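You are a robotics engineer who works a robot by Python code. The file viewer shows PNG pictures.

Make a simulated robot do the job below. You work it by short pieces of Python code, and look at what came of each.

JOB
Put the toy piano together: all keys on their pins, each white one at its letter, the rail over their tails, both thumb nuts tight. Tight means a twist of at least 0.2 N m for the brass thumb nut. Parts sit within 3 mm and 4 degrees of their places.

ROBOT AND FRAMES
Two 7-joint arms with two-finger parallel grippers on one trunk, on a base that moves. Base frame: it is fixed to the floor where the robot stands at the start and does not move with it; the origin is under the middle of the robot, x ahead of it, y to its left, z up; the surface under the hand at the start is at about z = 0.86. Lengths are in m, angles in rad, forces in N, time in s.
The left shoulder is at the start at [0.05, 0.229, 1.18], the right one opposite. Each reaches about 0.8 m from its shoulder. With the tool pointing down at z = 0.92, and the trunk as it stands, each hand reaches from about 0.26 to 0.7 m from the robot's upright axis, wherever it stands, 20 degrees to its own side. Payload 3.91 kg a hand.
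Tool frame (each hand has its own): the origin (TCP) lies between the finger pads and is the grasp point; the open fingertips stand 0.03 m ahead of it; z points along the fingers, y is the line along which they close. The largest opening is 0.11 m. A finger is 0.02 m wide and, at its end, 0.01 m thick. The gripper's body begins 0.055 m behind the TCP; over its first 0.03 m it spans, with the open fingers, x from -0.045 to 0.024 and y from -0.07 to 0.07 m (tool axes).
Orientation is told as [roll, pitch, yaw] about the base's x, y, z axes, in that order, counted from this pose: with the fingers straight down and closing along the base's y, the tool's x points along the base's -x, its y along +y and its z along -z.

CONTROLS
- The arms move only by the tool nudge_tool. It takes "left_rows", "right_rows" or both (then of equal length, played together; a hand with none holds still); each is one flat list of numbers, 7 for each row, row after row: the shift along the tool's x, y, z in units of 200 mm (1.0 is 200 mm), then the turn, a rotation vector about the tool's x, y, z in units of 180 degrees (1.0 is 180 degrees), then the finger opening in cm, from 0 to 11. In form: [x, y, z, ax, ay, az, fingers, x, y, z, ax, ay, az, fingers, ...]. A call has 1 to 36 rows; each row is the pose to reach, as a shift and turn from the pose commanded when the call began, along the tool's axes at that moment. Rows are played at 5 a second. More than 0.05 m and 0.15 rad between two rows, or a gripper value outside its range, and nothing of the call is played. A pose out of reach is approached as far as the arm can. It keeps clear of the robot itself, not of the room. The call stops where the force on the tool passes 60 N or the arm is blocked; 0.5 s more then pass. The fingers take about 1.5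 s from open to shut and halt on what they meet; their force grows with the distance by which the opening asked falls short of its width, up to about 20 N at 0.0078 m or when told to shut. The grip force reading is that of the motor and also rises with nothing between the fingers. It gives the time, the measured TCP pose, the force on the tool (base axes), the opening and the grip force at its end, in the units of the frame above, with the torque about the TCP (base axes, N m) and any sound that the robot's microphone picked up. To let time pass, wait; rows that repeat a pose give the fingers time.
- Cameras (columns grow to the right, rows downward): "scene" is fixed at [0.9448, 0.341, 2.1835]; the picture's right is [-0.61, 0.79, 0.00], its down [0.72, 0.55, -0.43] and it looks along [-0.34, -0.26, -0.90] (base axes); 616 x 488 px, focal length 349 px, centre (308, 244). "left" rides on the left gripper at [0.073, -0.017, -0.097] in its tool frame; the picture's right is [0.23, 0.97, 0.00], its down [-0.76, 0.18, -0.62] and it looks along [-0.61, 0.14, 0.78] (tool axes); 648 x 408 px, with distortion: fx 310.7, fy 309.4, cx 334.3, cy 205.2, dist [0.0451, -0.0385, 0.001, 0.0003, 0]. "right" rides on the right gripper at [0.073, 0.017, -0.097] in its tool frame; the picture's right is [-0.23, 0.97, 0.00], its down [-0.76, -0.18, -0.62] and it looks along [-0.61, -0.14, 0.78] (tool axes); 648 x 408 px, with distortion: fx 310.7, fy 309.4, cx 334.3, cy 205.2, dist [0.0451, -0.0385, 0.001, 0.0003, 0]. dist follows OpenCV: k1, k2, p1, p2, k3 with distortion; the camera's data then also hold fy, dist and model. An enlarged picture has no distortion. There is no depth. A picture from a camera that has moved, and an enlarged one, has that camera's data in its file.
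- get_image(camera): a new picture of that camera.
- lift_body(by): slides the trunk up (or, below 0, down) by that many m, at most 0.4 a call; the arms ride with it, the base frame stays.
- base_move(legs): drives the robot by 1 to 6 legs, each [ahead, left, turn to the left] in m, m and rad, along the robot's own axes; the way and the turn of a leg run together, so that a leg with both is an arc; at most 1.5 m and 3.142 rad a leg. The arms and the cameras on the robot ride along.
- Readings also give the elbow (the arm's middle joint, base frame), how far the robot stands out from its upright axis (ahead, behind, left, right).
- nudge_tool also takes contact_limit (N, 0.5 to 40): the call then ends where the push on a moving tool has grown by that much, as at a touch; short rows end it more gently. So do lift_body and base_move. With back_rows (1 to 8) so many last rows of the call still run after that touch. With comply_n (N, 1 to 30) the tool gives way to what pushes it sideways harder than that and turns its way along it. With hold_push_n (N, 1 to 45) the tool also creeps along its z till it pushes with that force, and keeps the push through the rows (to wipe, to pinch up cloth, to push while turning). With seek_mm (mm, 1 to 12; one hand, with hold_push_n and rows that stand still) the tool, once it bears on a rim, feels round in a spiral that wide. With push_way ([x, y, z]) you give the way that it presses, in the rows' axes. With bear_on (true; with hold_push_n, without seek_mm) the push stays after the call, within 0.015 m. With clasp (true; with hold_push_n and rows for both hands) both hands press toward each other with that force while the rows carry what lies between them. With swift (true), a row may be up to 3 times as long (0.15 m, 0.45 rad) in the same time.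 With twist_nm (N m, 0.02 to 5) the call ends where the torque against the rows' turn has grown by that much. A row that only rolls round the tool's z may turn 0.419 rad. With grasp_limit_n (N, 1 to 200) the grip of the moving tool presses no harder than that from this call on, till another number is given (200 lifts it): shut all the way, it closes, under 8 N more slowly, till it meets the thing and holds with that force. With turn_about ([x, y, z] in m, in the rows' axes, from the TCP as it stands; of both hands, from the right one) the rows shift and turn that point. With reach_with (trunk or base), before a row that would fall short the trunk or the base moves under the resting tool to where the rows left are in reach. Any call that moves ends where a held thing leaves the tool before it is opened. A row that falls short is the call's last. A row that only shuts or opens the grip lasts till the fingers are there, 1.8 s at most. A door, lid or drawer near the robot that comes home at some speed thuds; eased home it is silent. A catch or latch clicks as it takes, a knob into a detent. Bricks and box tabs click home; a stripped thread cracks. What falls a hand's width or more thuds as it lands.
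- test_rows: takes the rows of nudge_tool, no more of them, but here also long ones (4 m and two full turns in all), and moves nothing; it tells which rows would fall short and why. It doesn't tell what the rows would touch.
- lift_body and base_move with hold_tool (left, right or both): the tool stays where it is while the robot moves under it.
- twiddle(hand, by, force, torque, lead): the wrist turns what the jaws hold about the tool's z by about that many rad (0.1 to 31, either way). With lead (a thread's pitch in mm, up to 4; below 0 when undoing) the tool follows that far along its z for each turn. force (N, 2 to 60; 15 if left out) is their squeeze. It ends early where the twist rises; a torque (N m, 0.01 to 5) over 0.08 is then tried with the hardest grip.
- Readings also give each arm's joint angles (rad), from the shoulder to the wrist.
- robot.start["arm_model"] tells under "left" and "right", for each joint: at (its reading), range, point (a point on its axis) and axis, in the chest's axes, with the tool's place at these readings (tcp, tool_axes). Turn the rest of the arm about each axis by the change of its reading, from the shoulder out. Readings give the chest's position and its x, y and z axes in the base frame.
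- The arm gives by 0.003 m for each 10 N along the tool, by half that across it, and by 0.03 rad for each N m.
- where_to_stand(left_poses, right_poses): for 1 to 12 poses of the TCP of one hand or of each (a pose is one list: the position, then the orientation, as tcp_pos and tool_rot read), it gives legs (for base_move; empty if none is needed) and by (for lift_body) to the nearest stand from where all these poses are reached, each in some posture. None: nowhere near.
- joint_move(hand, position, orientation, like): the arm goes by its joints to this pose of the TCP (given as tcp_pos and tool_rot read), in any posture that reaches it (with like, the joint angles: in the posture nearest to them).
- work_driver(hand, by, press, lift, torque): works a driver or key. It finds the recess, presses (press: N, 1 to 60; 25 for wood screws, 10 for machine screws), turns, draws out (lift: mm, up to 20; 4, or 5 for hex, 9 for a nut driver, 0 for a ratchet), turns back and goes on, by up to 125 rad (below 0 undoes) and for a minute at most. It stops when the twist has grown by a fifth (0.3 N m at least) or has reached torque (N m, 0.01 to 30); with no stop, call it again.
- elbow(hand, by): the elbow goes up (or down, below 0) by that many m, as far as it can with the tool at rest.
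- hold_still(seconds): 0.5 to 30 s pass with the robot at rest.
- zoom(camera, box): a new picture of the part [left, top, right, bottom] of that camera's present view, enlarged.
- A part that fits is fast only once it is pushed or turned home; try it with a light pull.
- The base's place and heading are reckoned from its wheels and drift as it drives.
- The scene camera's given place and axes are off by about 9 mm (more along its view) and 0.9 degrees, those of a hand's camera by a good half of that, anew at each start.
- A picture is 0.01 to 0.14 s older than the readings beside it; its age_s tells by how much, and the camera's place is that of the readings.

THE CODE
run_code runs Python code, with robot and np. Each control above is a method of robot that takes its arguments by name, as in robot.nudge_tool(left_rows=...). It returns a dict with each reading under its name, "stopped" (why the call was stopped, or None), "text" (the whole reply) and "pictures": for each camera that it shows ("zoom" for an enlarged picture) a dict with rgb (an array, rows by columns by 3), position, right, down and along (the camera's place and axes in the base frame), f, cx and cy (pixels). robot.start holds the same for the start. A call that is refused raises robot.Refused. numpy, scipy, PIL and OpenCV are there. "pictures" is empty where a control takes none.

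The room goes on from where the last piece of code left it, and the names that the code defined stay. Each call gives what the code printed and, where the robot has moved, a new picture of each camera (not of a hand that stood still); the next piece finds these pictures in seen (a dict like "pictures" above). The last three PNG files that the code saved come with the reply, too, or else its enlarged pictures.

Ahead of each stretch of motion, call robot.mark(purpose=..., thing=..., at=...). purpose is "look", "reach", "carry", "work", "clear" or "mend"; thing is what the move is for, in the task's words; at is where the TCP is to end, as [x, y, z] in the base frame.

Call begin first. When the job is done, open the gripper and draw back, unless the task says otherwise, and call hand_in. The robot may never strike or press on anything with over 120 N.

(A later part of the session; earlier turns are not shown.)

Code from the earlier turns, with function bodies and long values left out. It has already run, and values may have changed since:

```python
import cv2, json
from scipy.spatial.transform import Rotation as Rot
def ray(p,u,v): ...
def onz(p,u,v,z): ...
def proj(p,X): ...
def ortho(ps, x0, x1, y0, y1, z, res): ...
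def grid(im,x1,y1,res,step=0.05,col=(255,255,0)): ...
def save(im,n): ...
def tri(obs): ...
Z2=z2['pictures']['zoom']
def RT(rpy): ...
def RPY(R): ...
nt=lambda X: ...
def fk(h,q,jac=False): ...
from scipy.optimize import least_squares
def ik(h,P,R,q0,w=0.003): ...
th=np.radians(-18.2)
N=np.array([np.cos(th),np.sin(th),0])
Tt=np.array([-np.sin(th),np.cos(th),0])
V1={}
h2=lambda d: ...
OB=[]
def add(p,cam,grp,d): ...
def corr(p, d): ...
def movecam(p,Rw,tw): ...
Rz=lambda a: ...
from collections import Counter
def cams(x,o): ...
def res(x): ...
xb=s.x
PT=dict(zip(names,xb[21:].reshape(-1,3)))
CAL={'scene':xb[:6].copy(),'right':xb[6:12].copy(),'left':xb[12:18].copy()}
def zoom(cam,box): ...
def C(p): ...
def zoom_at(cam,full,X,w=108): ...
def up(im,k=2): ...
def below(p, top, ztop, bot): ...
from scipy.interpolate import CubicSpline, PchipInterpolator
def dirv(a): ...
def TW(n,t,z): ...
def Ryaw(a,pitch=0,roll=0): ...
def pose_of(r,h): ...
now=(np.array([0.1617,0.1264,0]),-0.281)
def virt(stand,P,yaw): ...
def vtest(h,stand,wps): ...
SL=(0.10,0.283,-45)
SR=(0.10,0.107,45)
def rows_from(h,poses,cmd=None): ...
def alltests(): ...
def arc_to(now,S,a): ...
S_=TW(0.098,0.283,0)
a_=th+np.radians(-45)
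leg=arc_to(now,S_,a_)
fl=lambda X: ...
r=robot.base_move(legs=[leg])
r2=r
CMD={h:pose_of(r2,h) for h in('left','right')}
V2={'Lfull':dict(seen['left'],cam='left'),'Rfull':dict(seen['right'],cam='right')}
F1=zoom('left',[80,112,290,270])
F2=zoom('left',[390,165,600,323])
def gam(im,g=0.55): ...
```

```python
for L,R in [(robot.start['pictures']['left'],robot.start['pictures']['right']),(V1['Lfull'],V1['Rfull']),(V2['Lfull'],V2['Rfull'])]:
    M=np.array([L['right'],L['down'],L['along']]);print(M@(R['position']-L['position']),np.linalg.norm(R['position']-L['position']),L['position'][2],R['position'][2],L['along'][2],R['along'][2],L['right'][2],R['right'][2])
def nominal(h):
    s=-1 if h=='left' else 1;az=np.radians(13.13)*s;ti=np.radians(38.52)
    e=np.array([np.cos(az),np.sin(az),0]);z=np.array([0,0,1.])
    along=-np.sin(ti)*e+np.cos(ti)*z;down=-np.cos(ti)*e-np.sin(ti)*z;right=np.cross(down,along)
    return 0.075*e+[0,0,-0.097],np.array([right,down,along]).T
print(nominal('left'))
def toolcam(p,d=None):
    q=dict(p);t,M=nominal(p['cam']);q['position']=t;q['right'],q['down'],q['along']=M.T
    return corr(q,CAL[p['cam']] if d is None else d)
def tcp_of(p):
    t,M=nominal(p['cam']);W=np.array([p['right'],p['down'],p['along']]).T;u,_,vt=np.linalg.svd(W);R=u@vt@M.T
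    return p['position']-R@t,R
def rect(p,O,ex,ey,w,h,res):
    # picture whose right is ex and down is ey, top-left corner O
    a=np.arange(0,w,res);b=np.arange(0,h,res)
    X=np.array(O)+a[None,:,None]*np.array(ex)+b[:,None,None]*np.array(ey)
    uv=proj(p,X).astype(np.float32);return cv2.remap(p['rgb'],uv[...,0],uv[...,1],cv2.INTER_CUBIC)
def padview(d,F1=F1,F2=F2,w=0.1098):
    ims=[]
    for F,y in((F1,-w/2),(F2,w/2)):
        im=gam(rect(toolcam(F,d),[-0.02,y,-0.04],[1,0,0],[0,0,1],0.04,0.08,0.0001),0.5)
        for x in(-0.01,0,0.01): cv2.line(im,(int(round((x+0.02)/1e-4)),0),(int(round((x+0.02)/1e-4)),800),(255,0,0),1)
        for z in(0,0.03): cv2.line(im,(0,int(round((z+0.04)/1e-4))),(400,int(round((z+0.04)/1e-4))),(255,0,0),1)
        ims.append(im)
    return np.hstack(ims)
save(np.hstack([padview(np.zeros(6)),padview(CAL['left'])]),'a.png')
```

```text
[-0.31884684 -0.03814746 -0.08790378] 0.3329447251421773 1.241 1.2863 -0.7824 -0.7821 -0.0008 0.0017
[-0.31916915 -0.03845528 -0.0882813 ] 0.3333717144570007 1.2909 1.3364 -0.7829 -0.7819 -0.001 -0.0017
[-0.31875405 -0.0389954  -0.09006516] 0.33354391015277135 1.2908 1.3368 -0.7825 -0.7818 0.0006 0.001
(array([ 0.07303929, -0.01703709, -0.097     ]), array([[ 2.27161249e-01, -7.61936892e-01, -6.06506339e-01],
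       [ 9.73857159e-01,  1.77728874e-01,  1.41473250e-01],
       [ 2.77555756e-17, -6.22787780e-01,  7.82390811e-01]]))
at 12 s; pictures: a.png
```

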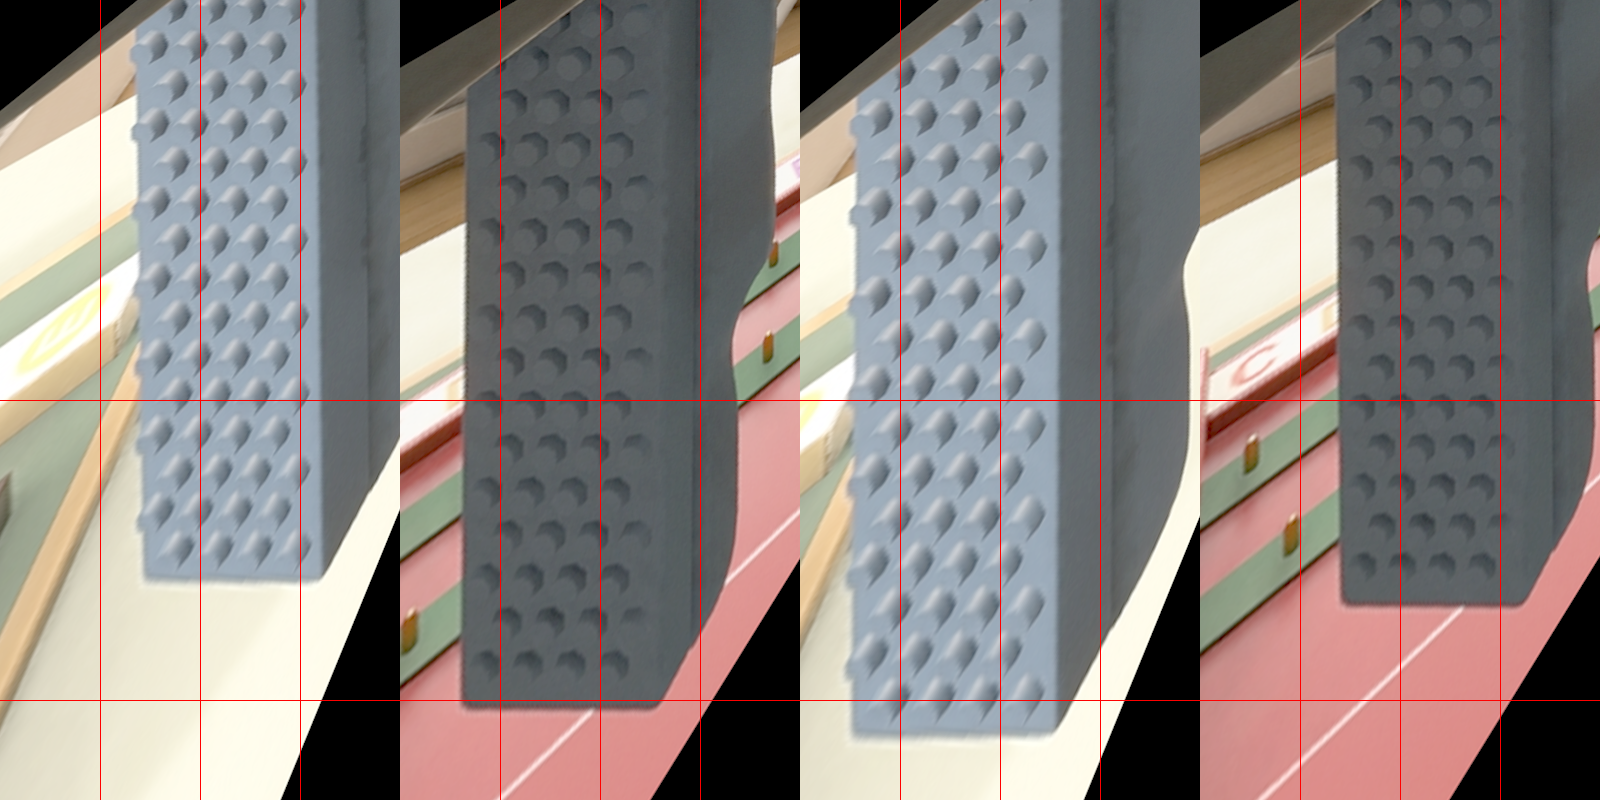

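```python
from scipy.ndimage import map_coordinates, gaussian_filter1d
def onplane(p,u,v,n,c):
    d=ray(p,u,v);o=np.array(p['position']);n=np.array(n,float)
    return o+d*((c-o@n)/(d@n))[:,None]
def edge_pts(p,A,B,nrm,n=20,rng=0.0015,step=0.00004,avg=0.0006,minc=4,sign=0):
    # image points of the strongest edge near the 3-D segment A-B, searched along nrm
    A,B,nrm=map(np.array,(A,B,nrm));e=(B-A)/np.linalg.norm(B-A);s=np.arange(-rng,rng,step);out=[]
    im=p['rgb'].astype(float);H,W=im.shape[:2]
    for f in np.linspace(0,1,n):
        X=A+(B-A)*f+s[:,None,None]*nrm+np.linspace(-avg,avg,7)[None,:,None]*e
        uv=proj(p,X)
        if uv[...,0].min()<1 or uv[...,1].min()<1 or uv[...,0].max()>W-2 or uv[...,1].max()>H-2: continue
        pr=np.stack([map_coordinates(im[...,c],[uv[...,1],uv[...,0]],order=1).mean(1) for c in range(3)],-1)
        pxs=np.linalg.norm(uv[-1,3]-uv[0,3])/len(s)
        gv=gaussian_filter1d(pr,max(1.0/pxs,0.8),axis=0,order=1,mode='nearest')/pxs
        g=np.linalg.norm(gv,axis=1)
        if sign: g=g*(np.sign(gv.sum(1))==sign)
        i=g.argmax()
        if g[i]<minc or i in(0,len(s)-1): continue
        di=0.5*(g[i-1]-g[i+1])/(g[i-1]-2*g[i]+g[i+1]-1e-9)
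        out.append(proj(p,A+(B-A)*f+(s[i]+di*step)*nrm))
    return np.array(out).reshape(-1,2)
pri=np.r_[[0.003]*3,[0.005]*3]
def fres(x,FO):
    out=[]
    for F,y,kind,uv in FO:
        X=onplane(toolcam(F,x[:6]),uv[:,0],uv[:,1],[0,1,0],y+np.sign(y)*x[7])
        r={'tip':X[:,2]-0.03,'+':X[:,0]-x[6],'-':X[:,0]+x[6]}[kind];out+=list(r/0.0001/np.sqrt(max(len(r)/4,1)))
    return np.array(out)
hh=lambda *a:np.array(a,float)/2-0.25
w=0.1098
FO=[(F1,-w/2,'tip',hh((742,70),(749,250))),(F1,-w/2,'+',hh((738,66),(222,748))),(F1,-w/2,'-',hh((747,264),(432,780))),(F2,w/2,'tip',hh((404,50),(325,198))),(F2,w/2,'-',hh((324,212),(537,745))),(F2,w/2,'+',hh((414,50)))]
f=lambda x:np.r_[fres(x,FO),x[:6]/pri,(x[6]-0.0098)/0.0004,(x[7]-0.0005)/0.0005]
s=least_squares(f,np.r_[np.zeros(6),0.01,0],x_scale=0.001);xf=s.x;print(xf.round(5),s.fun.round(1))
def finger_edges(F,y,x):
    c=toolcam(F,x[:6]);yy=y+np.sign(y)*x[7];a=x[6];o=[]
    for kind,A,B,nr in(('tip',[-a+.002,yy,.03],[a-.002,yy,.03],[0,0,1]),('-',[-a,yy,.027],[-a,yy,-.028],[1,0,0]),('+',[a,yy,.027],[a,yy,-.028],[1,0,0])):
        uv=edge_pts(c,A,B,nr,n=30,rng=0.0008,minc=2)
        if len(uv)>3:o.append((F,y,kind,uv))
    return o
FO=finger_edges(F1,-w/2,xf)+finger_edges(F2,w/2,xf);print([(o[2],len(o[3])) for o in FO])
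for o in FO: print(o[2],(fres(xf,[o])*0.1*np.sqrt(len(o[3])/4)).round(2))
save(padview(xf[:6],w=w+2*xf[7]),'a.png')
```

```text
[ 0.00223 -0.00349  0.00111 -0.0042   0.00296  0.00576  0.00965  0.00061] [-1.3  1.7  0.4 -0.7  0.5  0.3  0.7 -1.1 -1.2  0.4  0.2  0.7 -1.2  0.4
 -0.8  0.6  1.2 -0.4  0.2]
[('tip', 30), ('-', 30), ('+', 30), ('tip', 30), ('-', 30), ('+', 7)]
tip [0.19 0.21 0.23 0.24 0.25 0.23 0.22 0.22 0.23 0.24 0.25 0.26 0.29 0.33
 0.36 0.38 0.36 0.33 0.3  0.3  0.3  0.3  0.31 0.33 0.37 0.41 0.44 0.43
 0.41 0.38]
- [ 0.1   0.11 -0.38  0.1   0.12  0.11 -0.44 -0.02 -0.16 -0.37  0.09 -0.28
  0.28 -0.54  0.09 -0.54  0.07  0.26  0.17  0.17 -0.27  0.22  0.23  0.24
 -0.36  0.2   0.29  0.17  0.17 -0.21]
+ [-0.01 -0.02  0.02  0.02  0.01  0.03  0.05  0.05  0.03  0.06  0.07  0.09
  0.08  0.1   0.1   0.11  0.09  0.12  0.14  0.13  0.13  0.15  0.16  0.18
  0.16  0.17  0.17  0.19  0.17  0.17]
tip [0.26 0.25 0.26 0.28 0.28 0.27 0.26 0.27 0.27 0.26 0.25 0.26 0.27 0.27
 0.26 0.25 0.27 0.3  0.33 0.27 0.24 0.22 0.27 0.26 0.26 0.28 0.28 0.27
 0.26 0.27]
- [-0.35 -0.31 -0.41 -0.32 -0.31 -0.33 -0.27 -0.25 -0.11 -0.26 -0.25 -0.23
 -0.15 -0.32 -0.21 -0.17 -0.18 -0.17 -0.15 -0.15 -0.13 -0.12 -0.11 -0.06
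 -0.1  -0.08 -0.3  -0.03 -0.05 -0.03]
+ [ 0.07 -0.05  0.06  0.48  0.    0.1   0.38]
at 12 s; pictures: a.png
```

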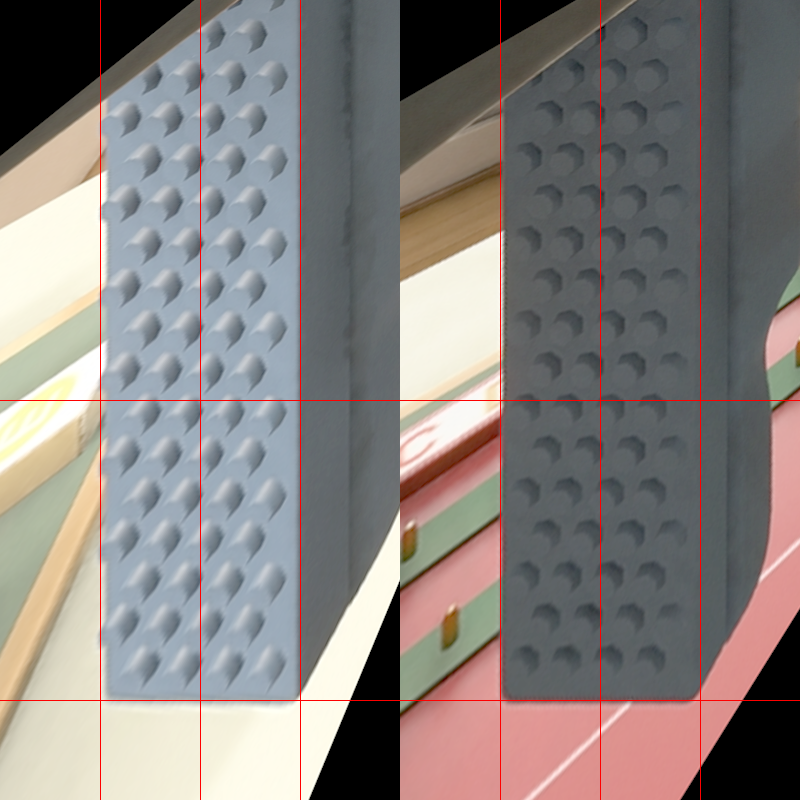

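```python
G1=zoom('right',[80,160,290,325]);G2=zoom('right',[450,100,648,265])
save(up(gam(G1['rgb'])),'f1.png');save(up(gam(G2['rgb'])),'f2.png')
W2=zoom('left',[260,110,430,290]);save(up(W2['rgb']),'w2.png')
```

```text
at 12 s; pictures: f1.png, f2.png, w2.png
```

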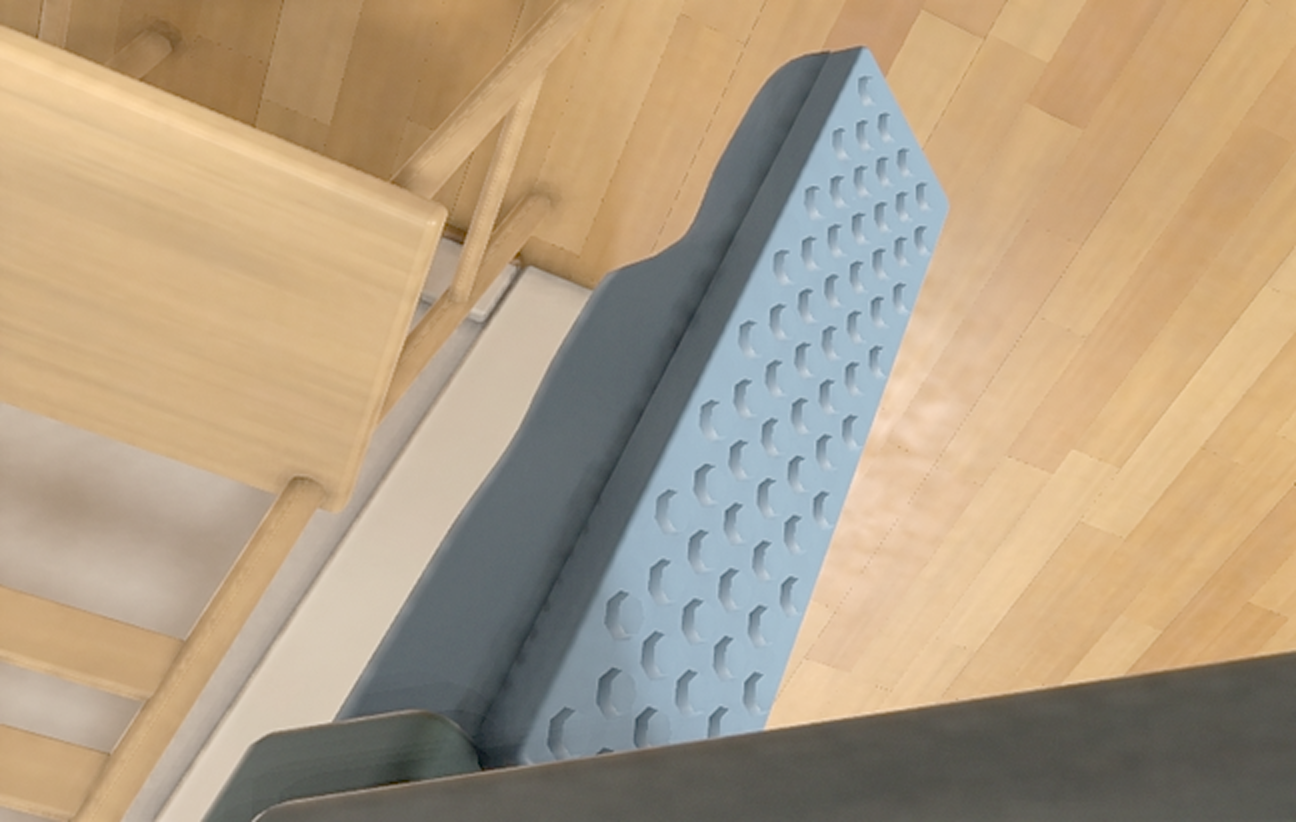

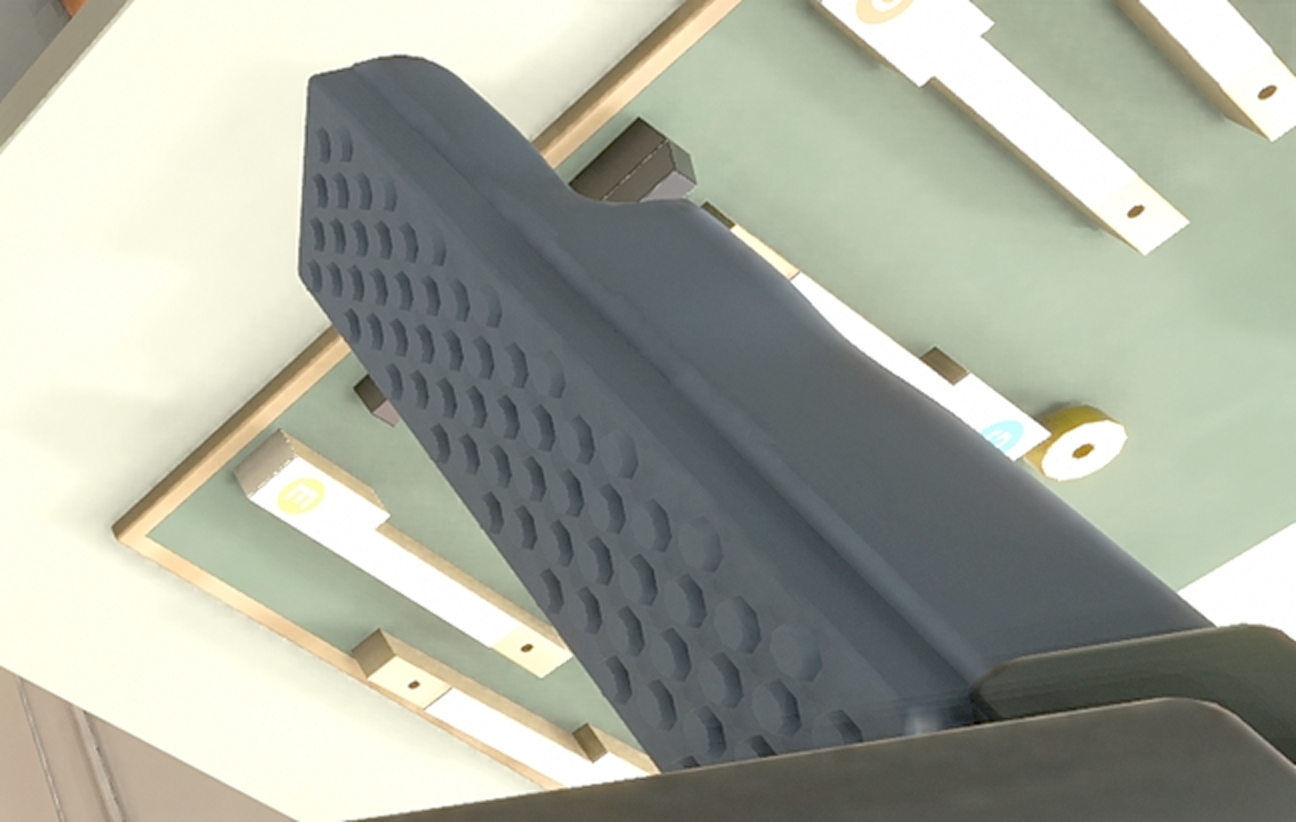

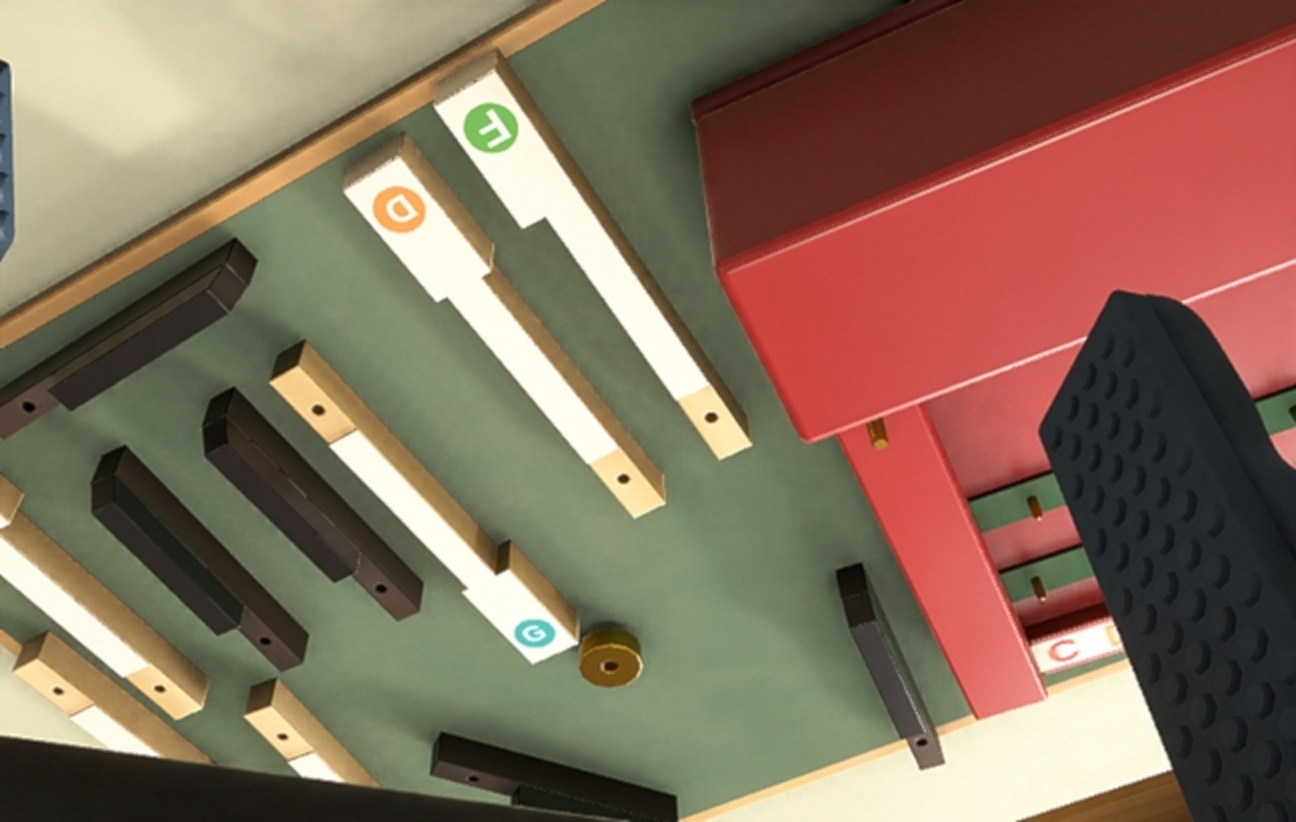

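```python
wr=0.11
FOR=[(G1,-wr/2,'tip',hh((866,50),(946,200))),(G1,-wr/2,'+',hh((860,52),(524,762))),(G1,-wr/2,'-',hh((947,212),(767,728))),(G2,wr/2,'tip',hh((308,84),(299,268))),(G2,wr/2,'-',hh((302,279),(660,772))),(G2,wr/2,'+',hh((312,82)))]
f=lambda x:np.r_[fres(x,FOR),x[:6]/pri,(x[6]-0.0098)/0.0004,(x[7]-0.0005)/0.0005]
xr=least_squares(f,np.r_[np.zeros(6),0.01,0],x_scale=0.001).x;print(xr.round(5))
FOR=finger_edges(G1,-wr/2,xr)+finger_edges(G2,wr/2,xr)
for o in FOR: print(o[2],(fres(xr,[o])*0.1*np.sqrt(len(o[3])/4)).round(2))
# drop the stud bumps on the left camera's far edge, and the weak edges
FOL=[]
for i,o in enumerate(FO):
    rr=fres(xf,[o])*0.1*np.sqrt(len(o[3])/4)
    if i==1: o=(o[0],o[1],o[2],o[3][rr>0.05])
    if i==5: continue
    FOL.append(o)
FOR=FOR[:5]
add(V1['Rp'],'right',1,h2(dict(hRb3=(440,201),hG=(694,290),hD=(910,436),hF=(1004,401),hRb1=(663,480),hRb2=(539,502),hE3=(421,522),hD2=(508,600),hRb4=(653,684),nR=(812,609),hRb5=(1017,743),sR=(1163,443))))
add(W2,'left',2,h2(dict(hRb3=(29,406),hG=(318,409),hD=(623,478),hF=(711,417),hRb1=(381,588),hRb2=(265,641),hE3=(160,688),hC1=(58,691),hD2=(282,737),hRb4=(473,778),nR=(610,666),hRb5=(922,743),sR=(880,443),chRo=(977,718),chRi=(1047,698))))
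add(F2,'left',2,h2(dict(w10=(1006,178),w9=(921,204),w8=(841,231),w7=(762,256),b7=(964,86),b6=(865,120),b5=(715,171),b4=(625,201),w1=(326,399),chLi=(1071,286),chLo=(1174,256))))
add(G2,'right',2,h2(dict(hF=(1268,92),hD=(1135,211),nR=(1084,451),hE3=(528,648),hC1=(414,684))))
cnt=Counter(o[2] for o in {(o[1],o[2],o[3]) for o in OB});names=sorted(k for k in cnt if cnt[k]>=2)
X0=np.array([PT[k] if k in PT else tri([(o[0],*o[4]) for o in OB if o[3]==k])[0] for k in names])
views=sorted({(o[1],o[2]) for o in OB if o[1]!='scene'});NV=len(views);K0=26+6*NV
def cams(x,o):
    p=corr(o[0],x[{'scene':slice(0,6),'right':slice(6,12),'left':slice(12,18)}[o[1]]])
    if o[1]=='scene': return p
    i=26+6*views.index((o[1],o[2]));p=corr(p,x[i:i+6])
    if o[2]<2: p=movecam(p,Rz(x[20+3*o[2]]),np.r_[x[18+3*o[2]:20+3*o[2]],0])
    return p
byp={}
for o in OB:
    if o[3] in names: byp.setdefault(id(o[0]),[o,[],[]]);byp[id(o[0])][1].append(names.index(o[3]));byp[id(o[0])][2].append(o[4])
def res(x):
    Xs=x[K0:].reshape(-1,3);P=dict(zip(names,Xs));out=[]
    for o,ii,uv in byp.values(): out+=list(((proj(cams(x,o),Xs[ii])-uv)/0.6).ravel())
    out+=list(x[:6]/np.r_[[0.01]*3,[0.012]*3])+list(x[6:18]/np.tile(pri,2))+list(x[18:24]/np.tile([0.005,0.005,0.008],2))
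    out+=list(x[26:K0]/np.tile([0.0004]*3+[0.001]*3,NV))
    out+=list(fres(np.r_[x[12:18],x[24:26]],FOL))+list(fres(np.r_[x[6:12],x[24:26]],FOR))+[(x[24]-0.0098)/0.0004,(x[25]-0.0005)/0.0005]
    wz=[P[k][2] for k in names if k[0]=='h'];out+=list((np.array(wz)-np.mean(wz))/0.0003)
    wz=[P[k][2] for k in names if k[0] in 'wb' and k[1]!='o'];out+=list((np.array(wz)-np.mean(wz))/0.0003)
    out+=[(P['sL'][2]-P['sR'][2])/0.0003,(P['nL'][2]-P['nR'][2])/0.0003,(np.linalg.norm(P['w10']-P['w1'])-0.2115)/0.001]
    return np.array(out)
x0=np.r_[xb[:6],xr[:6],xf[:6],np.zeros(6),0.0097,0.0006,np.zeros(6*NV),X0.ravel()]
s=least_squares(res,x0,loss='soft_l1',x_scale=0.001);xb=s.x
print(xb[:6].round(4),'\nR',xb[6:12].round(4),'\nL',xb[12:18].round(4),'\nodo',xb[18:24].round(4),xb[24:26].round(5),np.sqrt(np.mean(s.fun**2)));print(xb[26:K0].reshape(-1,6).round(4))
cov=np.linalg.inv(s.jac.T@s.jac);print(np.sqrt(np.diag(cov))[6:18].round(4),np.sqrt(np.diag(cov))[K0:K0+3])
PT=dict(zip(names,xb[K0:].reshape(-1,3)));CAL={'scene':xb[:6].copy(),'right':xb[6:12].copy(),'left':xb[12:18].copy()}
for k in names: print(k,PT[k].round(4),end='; ')
```

```text
[-0.00805 -0.00161  0.00403 -0.0058  -0.00117  0.00901  0.00962  0.00074]
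tip [0.32 0.33 0.33 0.34 0.34 0.34 0.34 0.34 0.34 0.35 0.34 0.33 0.33 0.34
 0.34 0.34 0.34 0.35 0.35 0.36 0.36 0.36 0.36 0.36 0.36 0.39 0.43 0.45
 0.46 0.45]
- [-0.14 -0.09 -0.08 -0.05 -0.08 -0.01 -0.01  0.02  0.06  0.06  0.09  0.09
  0.1   0.11  0.13  0.15  0.12  0.17  0.19  0.2   0.2   0.22  0.24  0.25
  0.24  0.26  0.29  0.3   0.3   0.3 ]
+ [0.18 0.2  0.2  0.24 0.24 0.27 0.26 0.3  0.28 0.31 0.3  0.33 0.35 0.36
 0.38 0.38 0.41 0.41 0.43 0.44 0.45 0.47 0.47 0.48 0.49 0.51 0.49 0.51
 0.52 0.52]
tip [0.31 0.33 0.32 0.26 0.22 0.23 0.28 0.31 0.33 0.28 0.24 0.23 0.27 0.29
 0.31 0.3  0.28 0.28 0.29 0.3  0.29 0.31 0.33 0.36 0.34 0.31 0.29 0.3
 0.34 0.36]
- [-0.21 -0.2  -0.18 -0.15 -0.25 -0.14 -0.17 -0.35 -0.27 -0.24 -0.16 -0.15
 -0.13 -0.17 -0.13 -0.11 -0.11 -0.1  -0.1  -0.09 -0.07 -0.07 -0.1  -0.12
 -0.17 -0.05 -0.04 -0.04 -0.02 -0.08]
+ [-0.05 -0.03  0.56  0.58  0.52 -0.07  0.43  0.55 -0.12  0.63  0.66  0.64
  0.68 -0.    0.1   0.62  0.61  0.6   0.32  0.63  0.63 -0.69 -0.63]
[ 0.0118 -0.0016  0.0088 -0.0087 -0.009  -0.0057] 
R [-0.0077 -0.0007  0.0038 -0.0003 -0.0033  0.0069] 
L [ 0.0018 -0.0028  0.0005 -0.0004  0.0064  0.0041] 
odo [ 0.0014 -0.0043  0.0117  0.0019  0.0011  0.0061] [0.00972 0.00075] 0.47824070453241435
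[[-0.0001  0.0001 -0.     -0.0005  0.0005  0.0005]
 [ 0.0001 -0.0001  0.      0.0003 -0.0004 -0.0004]
 [-0.     -0.      0.      0.0001 -0.0002 -0.0003]
 [ 0.0001  0.     -0.0002 -0.0001  0.001   0.0002]
 [-0.0001  0.      0.0002  0.     -0.0013  0.    ]]
[0.0002 0.0002 0.0013 0.0011 0.0012 0.0005 0.0002 0.0002 0.0013 0.0011
 0.0012 0.0005] [0.0013292  0.00098853 0.00169442]
b1 [ 0.7837 -0.1463  0.8976]; b2 [ 0.794  -0.1208  0.8975]; b3 [ 0.81   -0.0815  0.8976]; b4 [ 0.8196 -0.0572  0.8977]; b5 [ 0.8296 -0.0327  0.8977]; b6 [0.8457 0.0067 0.8977]; b7 [0.8563 0.0315 0.8976]; boxFL [0.7538 0.1287 0.9718]; boxFR [ 0.6424 -0.1429  0.9729]; boxRL [0.6946 0.153  0.9725]; boxRR [ 0.5828 -0.1182  0.9724]; chLi [0.9495 0.0183 0.9054]; chLo [0.9613 0.0458 0.9049]; chRi [ 0.8602 -0.2013  0.9051]; chRo [ 0.8482 -0.2289  0.9059]; hA [0.7282 0.4003 0.8853]; hB [1.0467 0.3274 0.8853]; hC1 [ 0.5628 -0.487   0.8852]; hD [ 0.6632 -0.2417  0.8851]; hD2 [ 0.6507 -0.4495  0.8853]; hE10 [0.8556 0.1649 0.8852]; hE3 [ 0.5943 -0.4573  0.8853]; hF [ 0.6673 -0.1992  0.8854]; hG [ 0.559  -0.29    0.8853]; hLb1 [0.8217 0.2515 0.8853]; hLb2 [0.9881 0.1461 0.8853]; hRb1 [ 0.6291 -0.3474  0.8853]; hRb2 [ 0.6116 -0.4033  0.8854]; hRb3 [ 0.481  -0.3568  0.8852]; hRb4 [ 0.7317 -0.4163  0.8854]; hRb5 [ 0.8647 -0.2678  0.8854]; nL [0.8243 0.2195 0.8826]; nR [ 0.7301 -0.3235  0.8827]; r1 [ 0.7008 -0.1267  0.903 ]; r16 [0.7784 0.0634 0.9034]; r17 [0.7838 0.0764 0.9037]; r2 [ 0.7061 -0.1134  0.9036]; railF [0.9848 0.2551 0.8801]; railN [0.728  0.3323 0.8805]; sL [0.7931 0.0983 0.9268]; sR [ 0.6916 -0.149   0.9269]; w1 [ 0.8192 -0.171   0.8978]; w10 [0.8991 0.0251 0.8977]; w2 [ 0.8278 -0.1492  0.8975]; w3 [ 0.8366 -0.1275  0.8976]; w4 [ 0.8457 -0.1055  0.8975]; w5 [ 0.8544 -0.0838  0.8975]; w6 [ 0.8633 -0.0618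  0.8976]; w7 [ 0.8725 -0.0402  0.8975]; w8 [ 0.8812 -0.0184  0.8975]; w9 [0.8901 0.0031 0.8975];
at 12 s; pictures: none, as the robot has not moved
```

```python
W_=np.array([PT['w%d'%i] for i in range(1,11)]);c_=np.polyfit(np.arange(10),W_[:,:2],1);PY=np.arctan2(c_[0][1],c_[0][0])-np.pi/2;print(np.degrees(PY),np.linalg.norm(c_[0]))
U=dirv(PY);Vv=dirv(PY+np.pi/2);O=(PT['sL']+PT['sR'])/2;O[2]=0
for k in names:
    if k[0] in 'wbrsc' and not k.startswith('rail'): print(k,(np.array([(PT[k]-O)@U,(PT[k]-O)@Vv])*1000).round(1),end='; ')
ZK_=0.8853
sc=robot.start['pictures']['scene'];sc=dict(sc,cam='scene')
def oldortho(x,y): # point of the first map -> corrected
    u,v=proj(sc,[x,y,0.87]);return onz(C(sc),u,v,ZK_)
PT['hC8']=onz(corr(Z2,CAL['scene']),393,296,ZK_)
heads=dict(B=(0.900,0.372),C8=(0.718,0.435),A=(0.867,0.340),E10=(0.704,0.208),Lb1=(0.720,0.277),Lb2=(0.890,0.171),F=(0.506,-0.174),D=(0.501,-0.217),G=(0.692,-0.348),E3=(0.43,-0.43),C1=(0.695,-0.548),D2=(0.778,-0.527),Rb1=(0.517,-0.34),Rb2=(0.50,-0.39),Rb3=(0.49,-0.27),Rb4=(0.815,-0.405),Rb5=(0.763,-0.243))
KEY={};SZ={};ims=[]
for k,hd in heads.items():
    H=PT['h'+k];d=oldortho(*hd)-H;a=np.arctan2(d[1],d[0]);KEY[k]=[H.copy(),a]
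    SZ[k]=zoom_at('scene',sc,H+dirv(a)*0.06,w=102)
def keyview(p,H,a,res=0.00022,w=0.044,l0=0.03,l1=0.162,lines=True):
    e=dirv(a);l=dirv(a+np.pi/2)
    im=rect(p,H+e*l1+l*w/2,-l,-e,w,l0+l1,res)
    if lines:
        c=int(round(w/2/res));im[::4,c]=(255,0,0);im[int(round(l1/res)),::2]=(255,0,0)
    return im
wk=['C1','D','E3','F','G','A','B','C8','D2','E10']
save(np.hstack([keyview(C(SZ[k]),*KEY[k],w=0.036) for k in wk]),'a.png')
save(np.hstack([gam(keyview(C(SZ[k]),*KEY[k],l1=0.11)) for k in heads if k not in wk]),'b.png')
```

```text
-22.211391701877513 0.023528645639111036
b1 [ 84.  -96.3]; b2 [ 83.8 -68.8]; b3 [ 83.8 -26.4]; b4 [83.6 -0.3]; b5 [83.6 26.2]; b6 [83.5 68.7]; b7 [84.  95.7]; boxFL [-47.7 147. ]; boxFR [ -48.1 -146.7]; boxRL [-111.6  147.1]; boxRR [-112.6 -146.3]; chLi [175.3 118.7]; chLo [175.8 148.7]; chRi [ 175.6 -118.3]; chRo [ 175.  -148.4]; r1 [-1.000e-01 -1.095e+02]; r16 [-0.2 95.8]; r17 [-1.000e-01  1.099e+02]; r2 [ -0.3 -95.2]; sL [  0.2 133.6]; sR [  -0.2 -133.6]; w1 [ 126.2 -105.8]; w10 [126.  105.9]; w2 [125.9 -82.3]; w3 [125.8 -58.9]; w4 [126.  -35.2]; w5 [125.8 -11.7]; w6 [125.8  12. ]; w7 [126.1  35.5]; w8 [125.9  58.9]; w9 [126.   82.2];
at 12 s; pictures: a.png, b.png
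```

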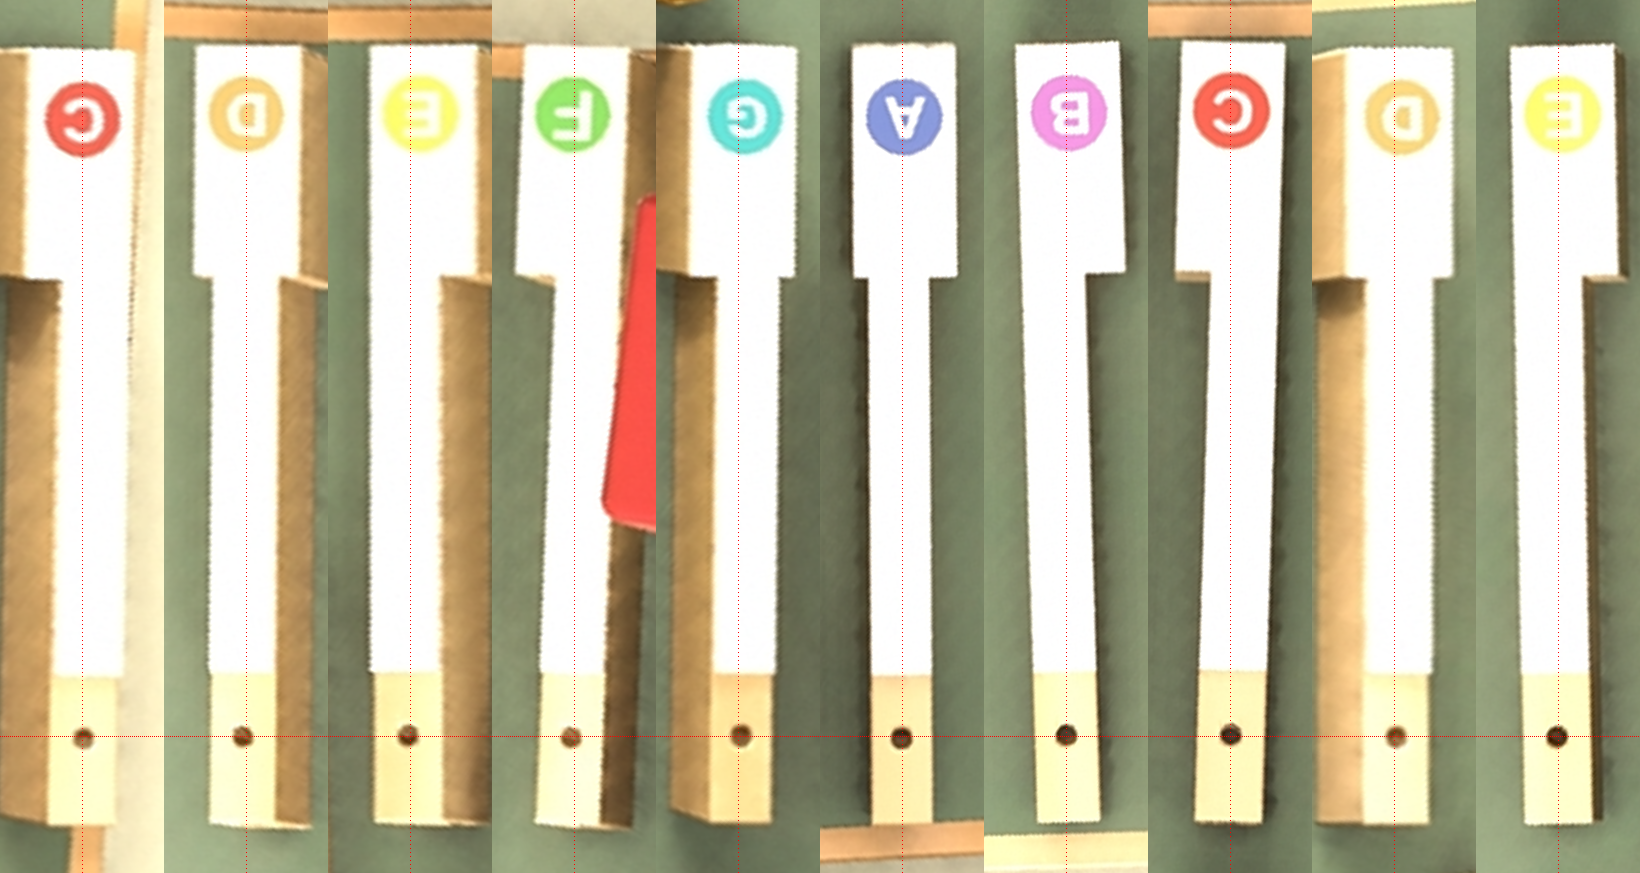

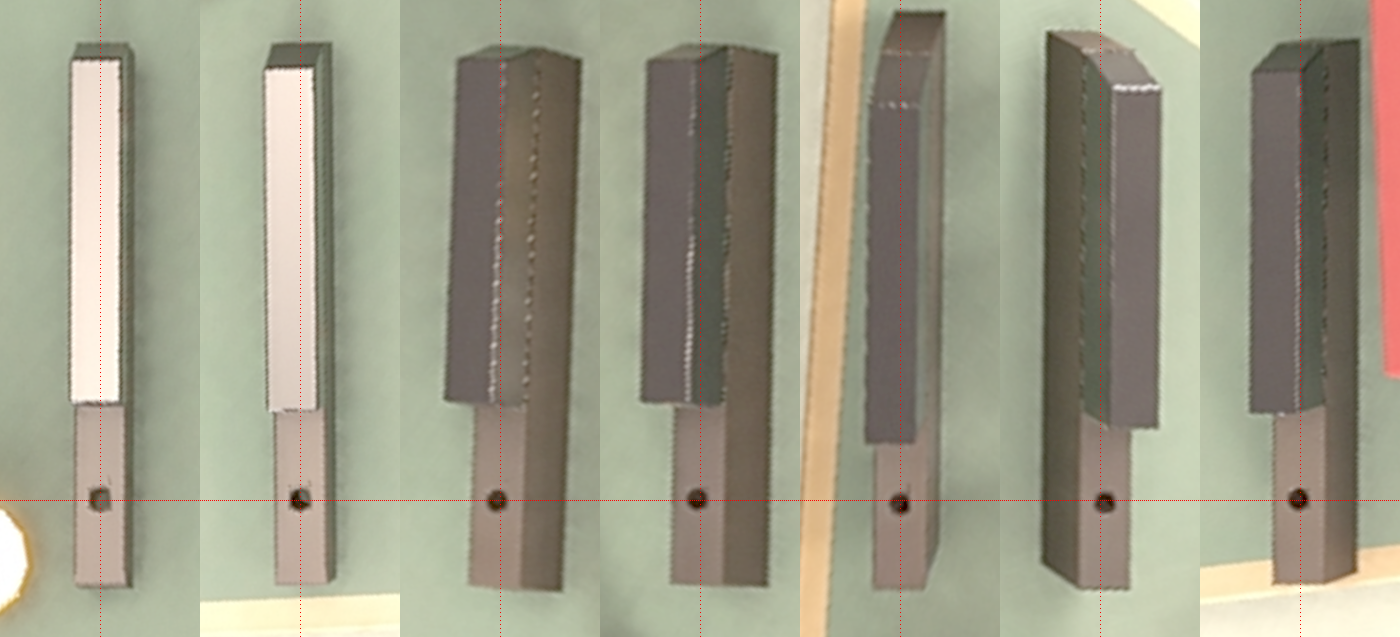

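```python
ims=[]
for F,y0,sg in((F1,-0.0549,-1),(G2,0.055,1)):
    im=gam(rect(toolcam(F),[0.0097,y0-sg*0.005,-0.03],[0,sg,0],[0,0,1],0.035,0.068,0.0001),0.5)
    for y in(0,0.005,0.01,0.013,0.02): im[::3,int(round((y+0.005)/1e-4))]=(255,0,0)
    for z in(0,0.02,0.025,0.03): im[int(round((z+0.03)/1e-4)),::3]=(255,0,0)
    ims.append(im)
HW=dict(C=.00725,D=.00725,E=.00725,F=.00685,G=.00665,A=.00665,B=.00685);VH=dict(C=.004,D=0,E=-.004,F=.0044,G=.0014,A=-.0014,B=-.0044)
def wedges(L):
    hw=HW[L];vh=VH[L];h=0.01125
    # (A, B, outward normal) in the key's frame, z=0 at the top
    return [([.017,hw,0],[.097,hw,0],[0,1,0]),([.017,-hw,0],[.097,-hw,0],[0,-1,0]),
            ([.105,vh+h,0],[.148,vh+h,0],[0,1,0]),([.105,vh-h,0],[.148,vh-h,0],[0,-1,0]),
            ([.151,vh-h+.003,0],[.151,vh+h-.003,0],[1,0,0]),([.014,-hw+.002,0],[.014,hw-.002,0],[-1,0,0])]
def fit_edges(ps,edges,H,a,rngs=(0.003,0.0012),n=14,sign=-1,minc=6,mask=None,freez=False,frame=np.eye(3),verbose=False):
    H=np.array(H,float);H0=H.copy();a0=a
    for rng in rngs:
        obs=[]
        for p in ps:
            for ei,(A,B,nr) in enumerate(edges):
                R=frame@Rz(a);uv=edge_pts(p,H+R@A,H+R@B,R@nr,n=n,rng=rng,step=0.00006,sign=sign,minc=minc)
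                if mask is not None and len(uv): uv=uv[mask(p,uv)]
                if len(uv): obs.append((p,ei,ray(p,uv[:,0],uv[:,1])))
        def f(x,split=False):
            R=frame@Rz(x[3]);out=[]
            for p,ei,d in obs:
                A,B,nr=edges[ei];o=R.T@(p['position']-x[:3]);dd=d@R;X=o+dd*((A[2]-o[2])/dd[:,2:3])
                out.append(((X-A)@nr-x[4])/0.00015)
            if split: return out
            return np.r_[np.concatenate(out),(x[2]-H0[2])/(0.003 if freez else 1e-6),x[4]/0.0001,(x[:2]-H0[:2])/0.01,(x[3]-a0)/0.1]
        s=least_squares(f,np.r_[H,a,0],loss='cauchy',x_scale=[.001,.001,.001,.01,.001]);H=s.x[:3];a=s.x[3]
    if verbose: print([(ei,len(r),round(float(np.median(r))*0.15,2)) for (p,ei,d),r in zip(obs,f(s.x,True))],'grow',round(s.x[4]*1000,2))
    return H,a
for k in wk:
    H,a=KEY[k];a-=np.arctan2(VH[k[0]],0.151)
    H2,a2=fit_edges([C(SZ[k])],wedges(k[0]),H,a,verbose=True);print(k,((H2-H)*1000).round(1),round(np.degrees(a2-th),1));KEY[k]=[PT['h'+k].copy(),a2]
save(np.hstack(ims),'a.png')
```

```text
[(0, 14, 0.0), (1, 14, 0.01), (2, 14, 0.01), (3, 14, 0.02), (4, 14, 0.01), (5, 14, -0.0)] grow 0.39
C1 [-0.3 -0.8  0. ] 2.3
[(0, 14, -0.51), (1, 14, -0.11), (2, 14, -0.0), (3, 14, -0.01), (4, 14, 0.07), (5, 14, 0.08)] grow 0.37
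D [-1.  -1.2  0. ] 182.2
[(0, 14, 0.03), (1, 14, 0.02), (2, 14, -0.04), (3, 14, -0.02), (4, 14, 0.01), (5, 14, 0.01)] grow 0.39
E3 [-1.  -0.7  0. ] 180.4
[(0, 14, -0.07), (1, 13, -0.08), (2, 14, -0.01), (3, 14, -0.03), (4, 14, 0.1), (5, 14, 0.11)] grow 0.35
F [-0.7 -0.9  0. ] 180.8
[(0, 14, -0.09), (1, 14, -0.08), (2, 14, 0.0), (3, 14, 0.0), (4, 14, 0.3), (5, 14, 0.09)] grow 0.39
G [ 0.2 -1.1  0. ] 2.4
[(0, 14, -0.08), (1, 14, -0.1), (2, 14, 0.03), (3, 14, 0.03), (4, 14, 0.67), (5, 14, 0.05)] grow 0.13
A [-0.2  0.2  0. ] -2.2
[(0, 14, -0.05), (1, 14, -0.06), (2, 14, 0.01), (3, 14, 0.02), (4, 14, 0.67), (5, 14, 0.04)] grow 0.17
B [-0.4  0.1  0. ] 180.3
[(0, 14, 0.01), (1, 14, -0.0), (2, 14, -0.05), (3, 14, -0.02), (4, 14, 0.54), (5, 14, 0.04)] grow 0.2
C8 [-0.8  0.5  0. ] 178.4
[(0, 14, -0.11), (1, 14, -0.09), (2, 14, 0.11), (3, 14, 0.1), (4, 14, -0.02), (5, 14, 0.0)] grow 0.32
D2 [-0.  -0.9  0. ] -3.5
[(0, 14, -0.01), (1, 14, 0.01), (2, 14, -0.05), (3, 14, -0.06), (4, 14, 0.42), (5, 14, 0.06)] grow 0.26
E10 [-0.4 -0.3  0. ] 179.8
at 12 s; pictures: a.png
```

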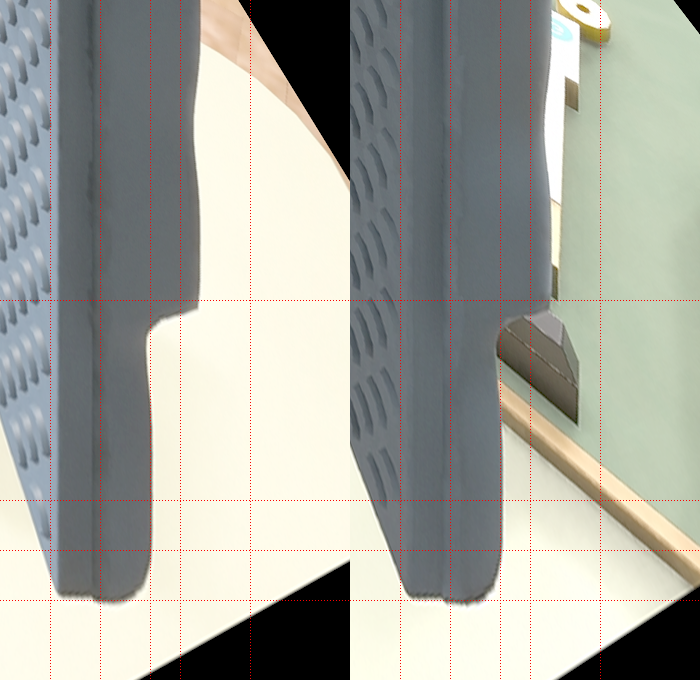

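```python
def wedges(L):
    hw=HW[L];vh=VH[L];h=0.01125
    return [([.017,hw,0],[.097,hw,0],[0,1,0]),([.017,-hw,0],[.097,-hw,0],[0,-1,0]),
            ([.105,vh+h,0],[.148,vh+h,0],[0,1,0]),([.105,vh-h,0],[.148,vh-h,0],[0,-1,0]),
            ([.1515,vh-h+.003,0],[.1515,vh+h-.003,0],[1,0,0]),([.014,-hw+.002,0],[.014,hw-.002,0],[-1,0,0])]
YAW={};GR={'left':0.11,'right':0.11};EST={};LAST={};LOG=[]
def unwrap(a,ref): return ref+(a-ref+np.pi)%(2*np.pi)-np.pi
def ypr(R,ref):
    r,p,y=RPY(R);return np.array([unwrap(y,ref),p,r])
for h in('left','right'):
    P,R=tcp_of(V2['Lfull' if h=='left' else 'Rfull']);P2,R2=pose_of(r2,h)
    CMD[h]=(0.75*P+0.25*P2,Ryaw(-1.0695));YAW[h]=-1.0695;EST[h]=CMD[h]
def path(h,wps,v=0.042,w=0.135,ramp=2.0,slow_end=1.0):
    # wps: (P, yaw or (yaw,pitch,roll), opening); gives the poses of the rows
    q=[np.r_[CMD[h][0],ypr(CMD[h][1],YAW[h]),GR[h]]]
    for P,y,g in wps: q.append(np.r_[P,(list(np.atleast_1d(y))+[0,0])[:3],g])
    q=np.array(q);cost=lambda d:np.maximum(np.linalg.norm(d[:,:3],axis=1)/v,np.linalg.norm(d[:,3:6],axis=1)/w)
    s=np.r_[0,np.cumsum(np.maximum(cost(np.diff(q,axis=0)),0.05)**0.6)]
    D=PchipInterpolator(s,q)(np.linspace(0,s[-1],1500)) if len(q)>2 else np.linspace(q[0],q[1],1500)
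    c=np.r_[0,np.cumsum(cost(np.diff(D,axis=0))+1e-9)];L=c[-1]
    sp=np.clip(np.minimum(np.sqrt(2*(c+0.02)/ramp),np.sqrt(2*(L-c+0.02)/(ramp*slow_end))),0,1)
    t=np.r_[0,np.cumsum(np.diff(c)/(0.5*(sp[1:]+sp[:-1])))];n=max(int(np.ceil(t[-1])),1)
    out=[]
    for ti in np.linspace(0,t[-1],n+1)[1:]:
        x=np.array([np.interp(ti,t,D[:,k]) for k in range(7)]);out.append((x[:3],Ryaw(x[3],x[4],x[5]),x[6]))
    return out,q[-1,3]
def show(r,h):
    print('t',r['time_s'],'stop',r['stopped'],'tcp',r[h+'_tcp_pos'],r[h+'_tool_rot'],'F',r[h+'_ft_force'],'T',r[h+'_wrist_torque'],'w',r[h+'_width'],r[h+'_grasp_force'],'q',r[h+'_joint angles'],'elb',r[h+'_elbow'],'chest',r['chest position'])
    for l in r['text'].split('\n'):
        if not any(l.startswith(k) for k in('time_s','left_t','right_t','left_f','right_f','left_w','right_w','left_g','right_g','left_j','right_j','left_e','right_e','trunk travel','robot x','stands out','chest','stops so far')): print('   >',l)
def play(h,poses,yaw=None,test=False,quiet=False,**kw):
    rows=rows_from(h,poses)
    if test:
        t=robot.test_rows(**{h+'_rows':rows})['text']
        if 'every row' not in t: print('NOT PLAYED:',t);return None
    r=robot.nudge_tool(**{h+'_rows':rows},**kw);LAST[h]=r;GR[h]=poses[-1][2]
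    P,R=pose_of(r,h)
    if h in r['pictures']:
        r['pictures'][h]['cam']=h;P2,R2=tcp_of(r['pictures'][h]);P=0.75*P2+0.25*P;R=Rot.from_matrix([R,R2]).mean().as_matrix()
    EST[h]=(P,R)
    CMD[h]=EST[h] if r['stopped'] else (poses[-1][0].copy(),poses[-1][1].copy())
    YAW[h]=ypr(CMD[h][1],YAW[h] if yaw is None else yaw)[0]
    if not quiet: show(r,h);print('   meas-cmd mm',((P-CMD[h][0])*1000).round(1),'mrad',(Rot.from_matrix(R@CMD[h][1].T).as_rotvec()*1000).round(1))
    LOG.append((h,r['time_s'],CMD[h],EST[h]));return r
def go(h,wps,test=True,v=0.042,w=0.135,slow_end=1.0,**kw):
    poses,y=path(h,wps,v=v,w=w,slow_end=slow_end)
    if len(poses)>36: print('too many rows',len(poses));return None
    return play(h,poses,y,test=test,**kw)
Zv=np.array([0,0,1.])
H,a=KEY['B'];yB=unwrap(a+np.pi,th+np.pi)+0;yB=unwrap(a,th+np.pi)
GB=H+dirv(a)*0.066;print(GB,np.degrees(yB-th))
hov=GB+Zv*0.06
robot.mark(purpose='reach',thing='white key B',at=fl(GB+Zv*0.022))
poses,y=path('left',[(TW(0.66,0.36,1.13),th+np.radians(70),0.07),(hov+Zv*0.05-N*0.02-Tt*0.03,yB-0.3,0.04),(hov,yB,0.036)]);print(len(poses))
r=play('left',poses,y,test=True);print(r['pictures'].keys())
```

```text
[0.98387726 0.3476864  0.88529436] 180.32818830849322
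31
t 18.5 stop None tcp [0.9841, 0.348, 0.9474] [0.002, -0.002, 2.826] F [0.6, -0.3, -0.9] T [0.02, 0.01, 0.01] w 0.037 0.2 q [1.443, 1.429, -1.916, 0.641, -1.19, 1.283, -0.084] elb [0.6968, 0.3997, 1.2137] chest [0.1768, 0.2382, 1.231]
   > left joints allow a turn about the tool's z of: [2.793, -2.967]
   meas-cmd mm [0.2 0.3 2.1] mrad [-1.3  2.5 -3.7]
dict_keys([])
at 19 s; pictures: scene, left
```

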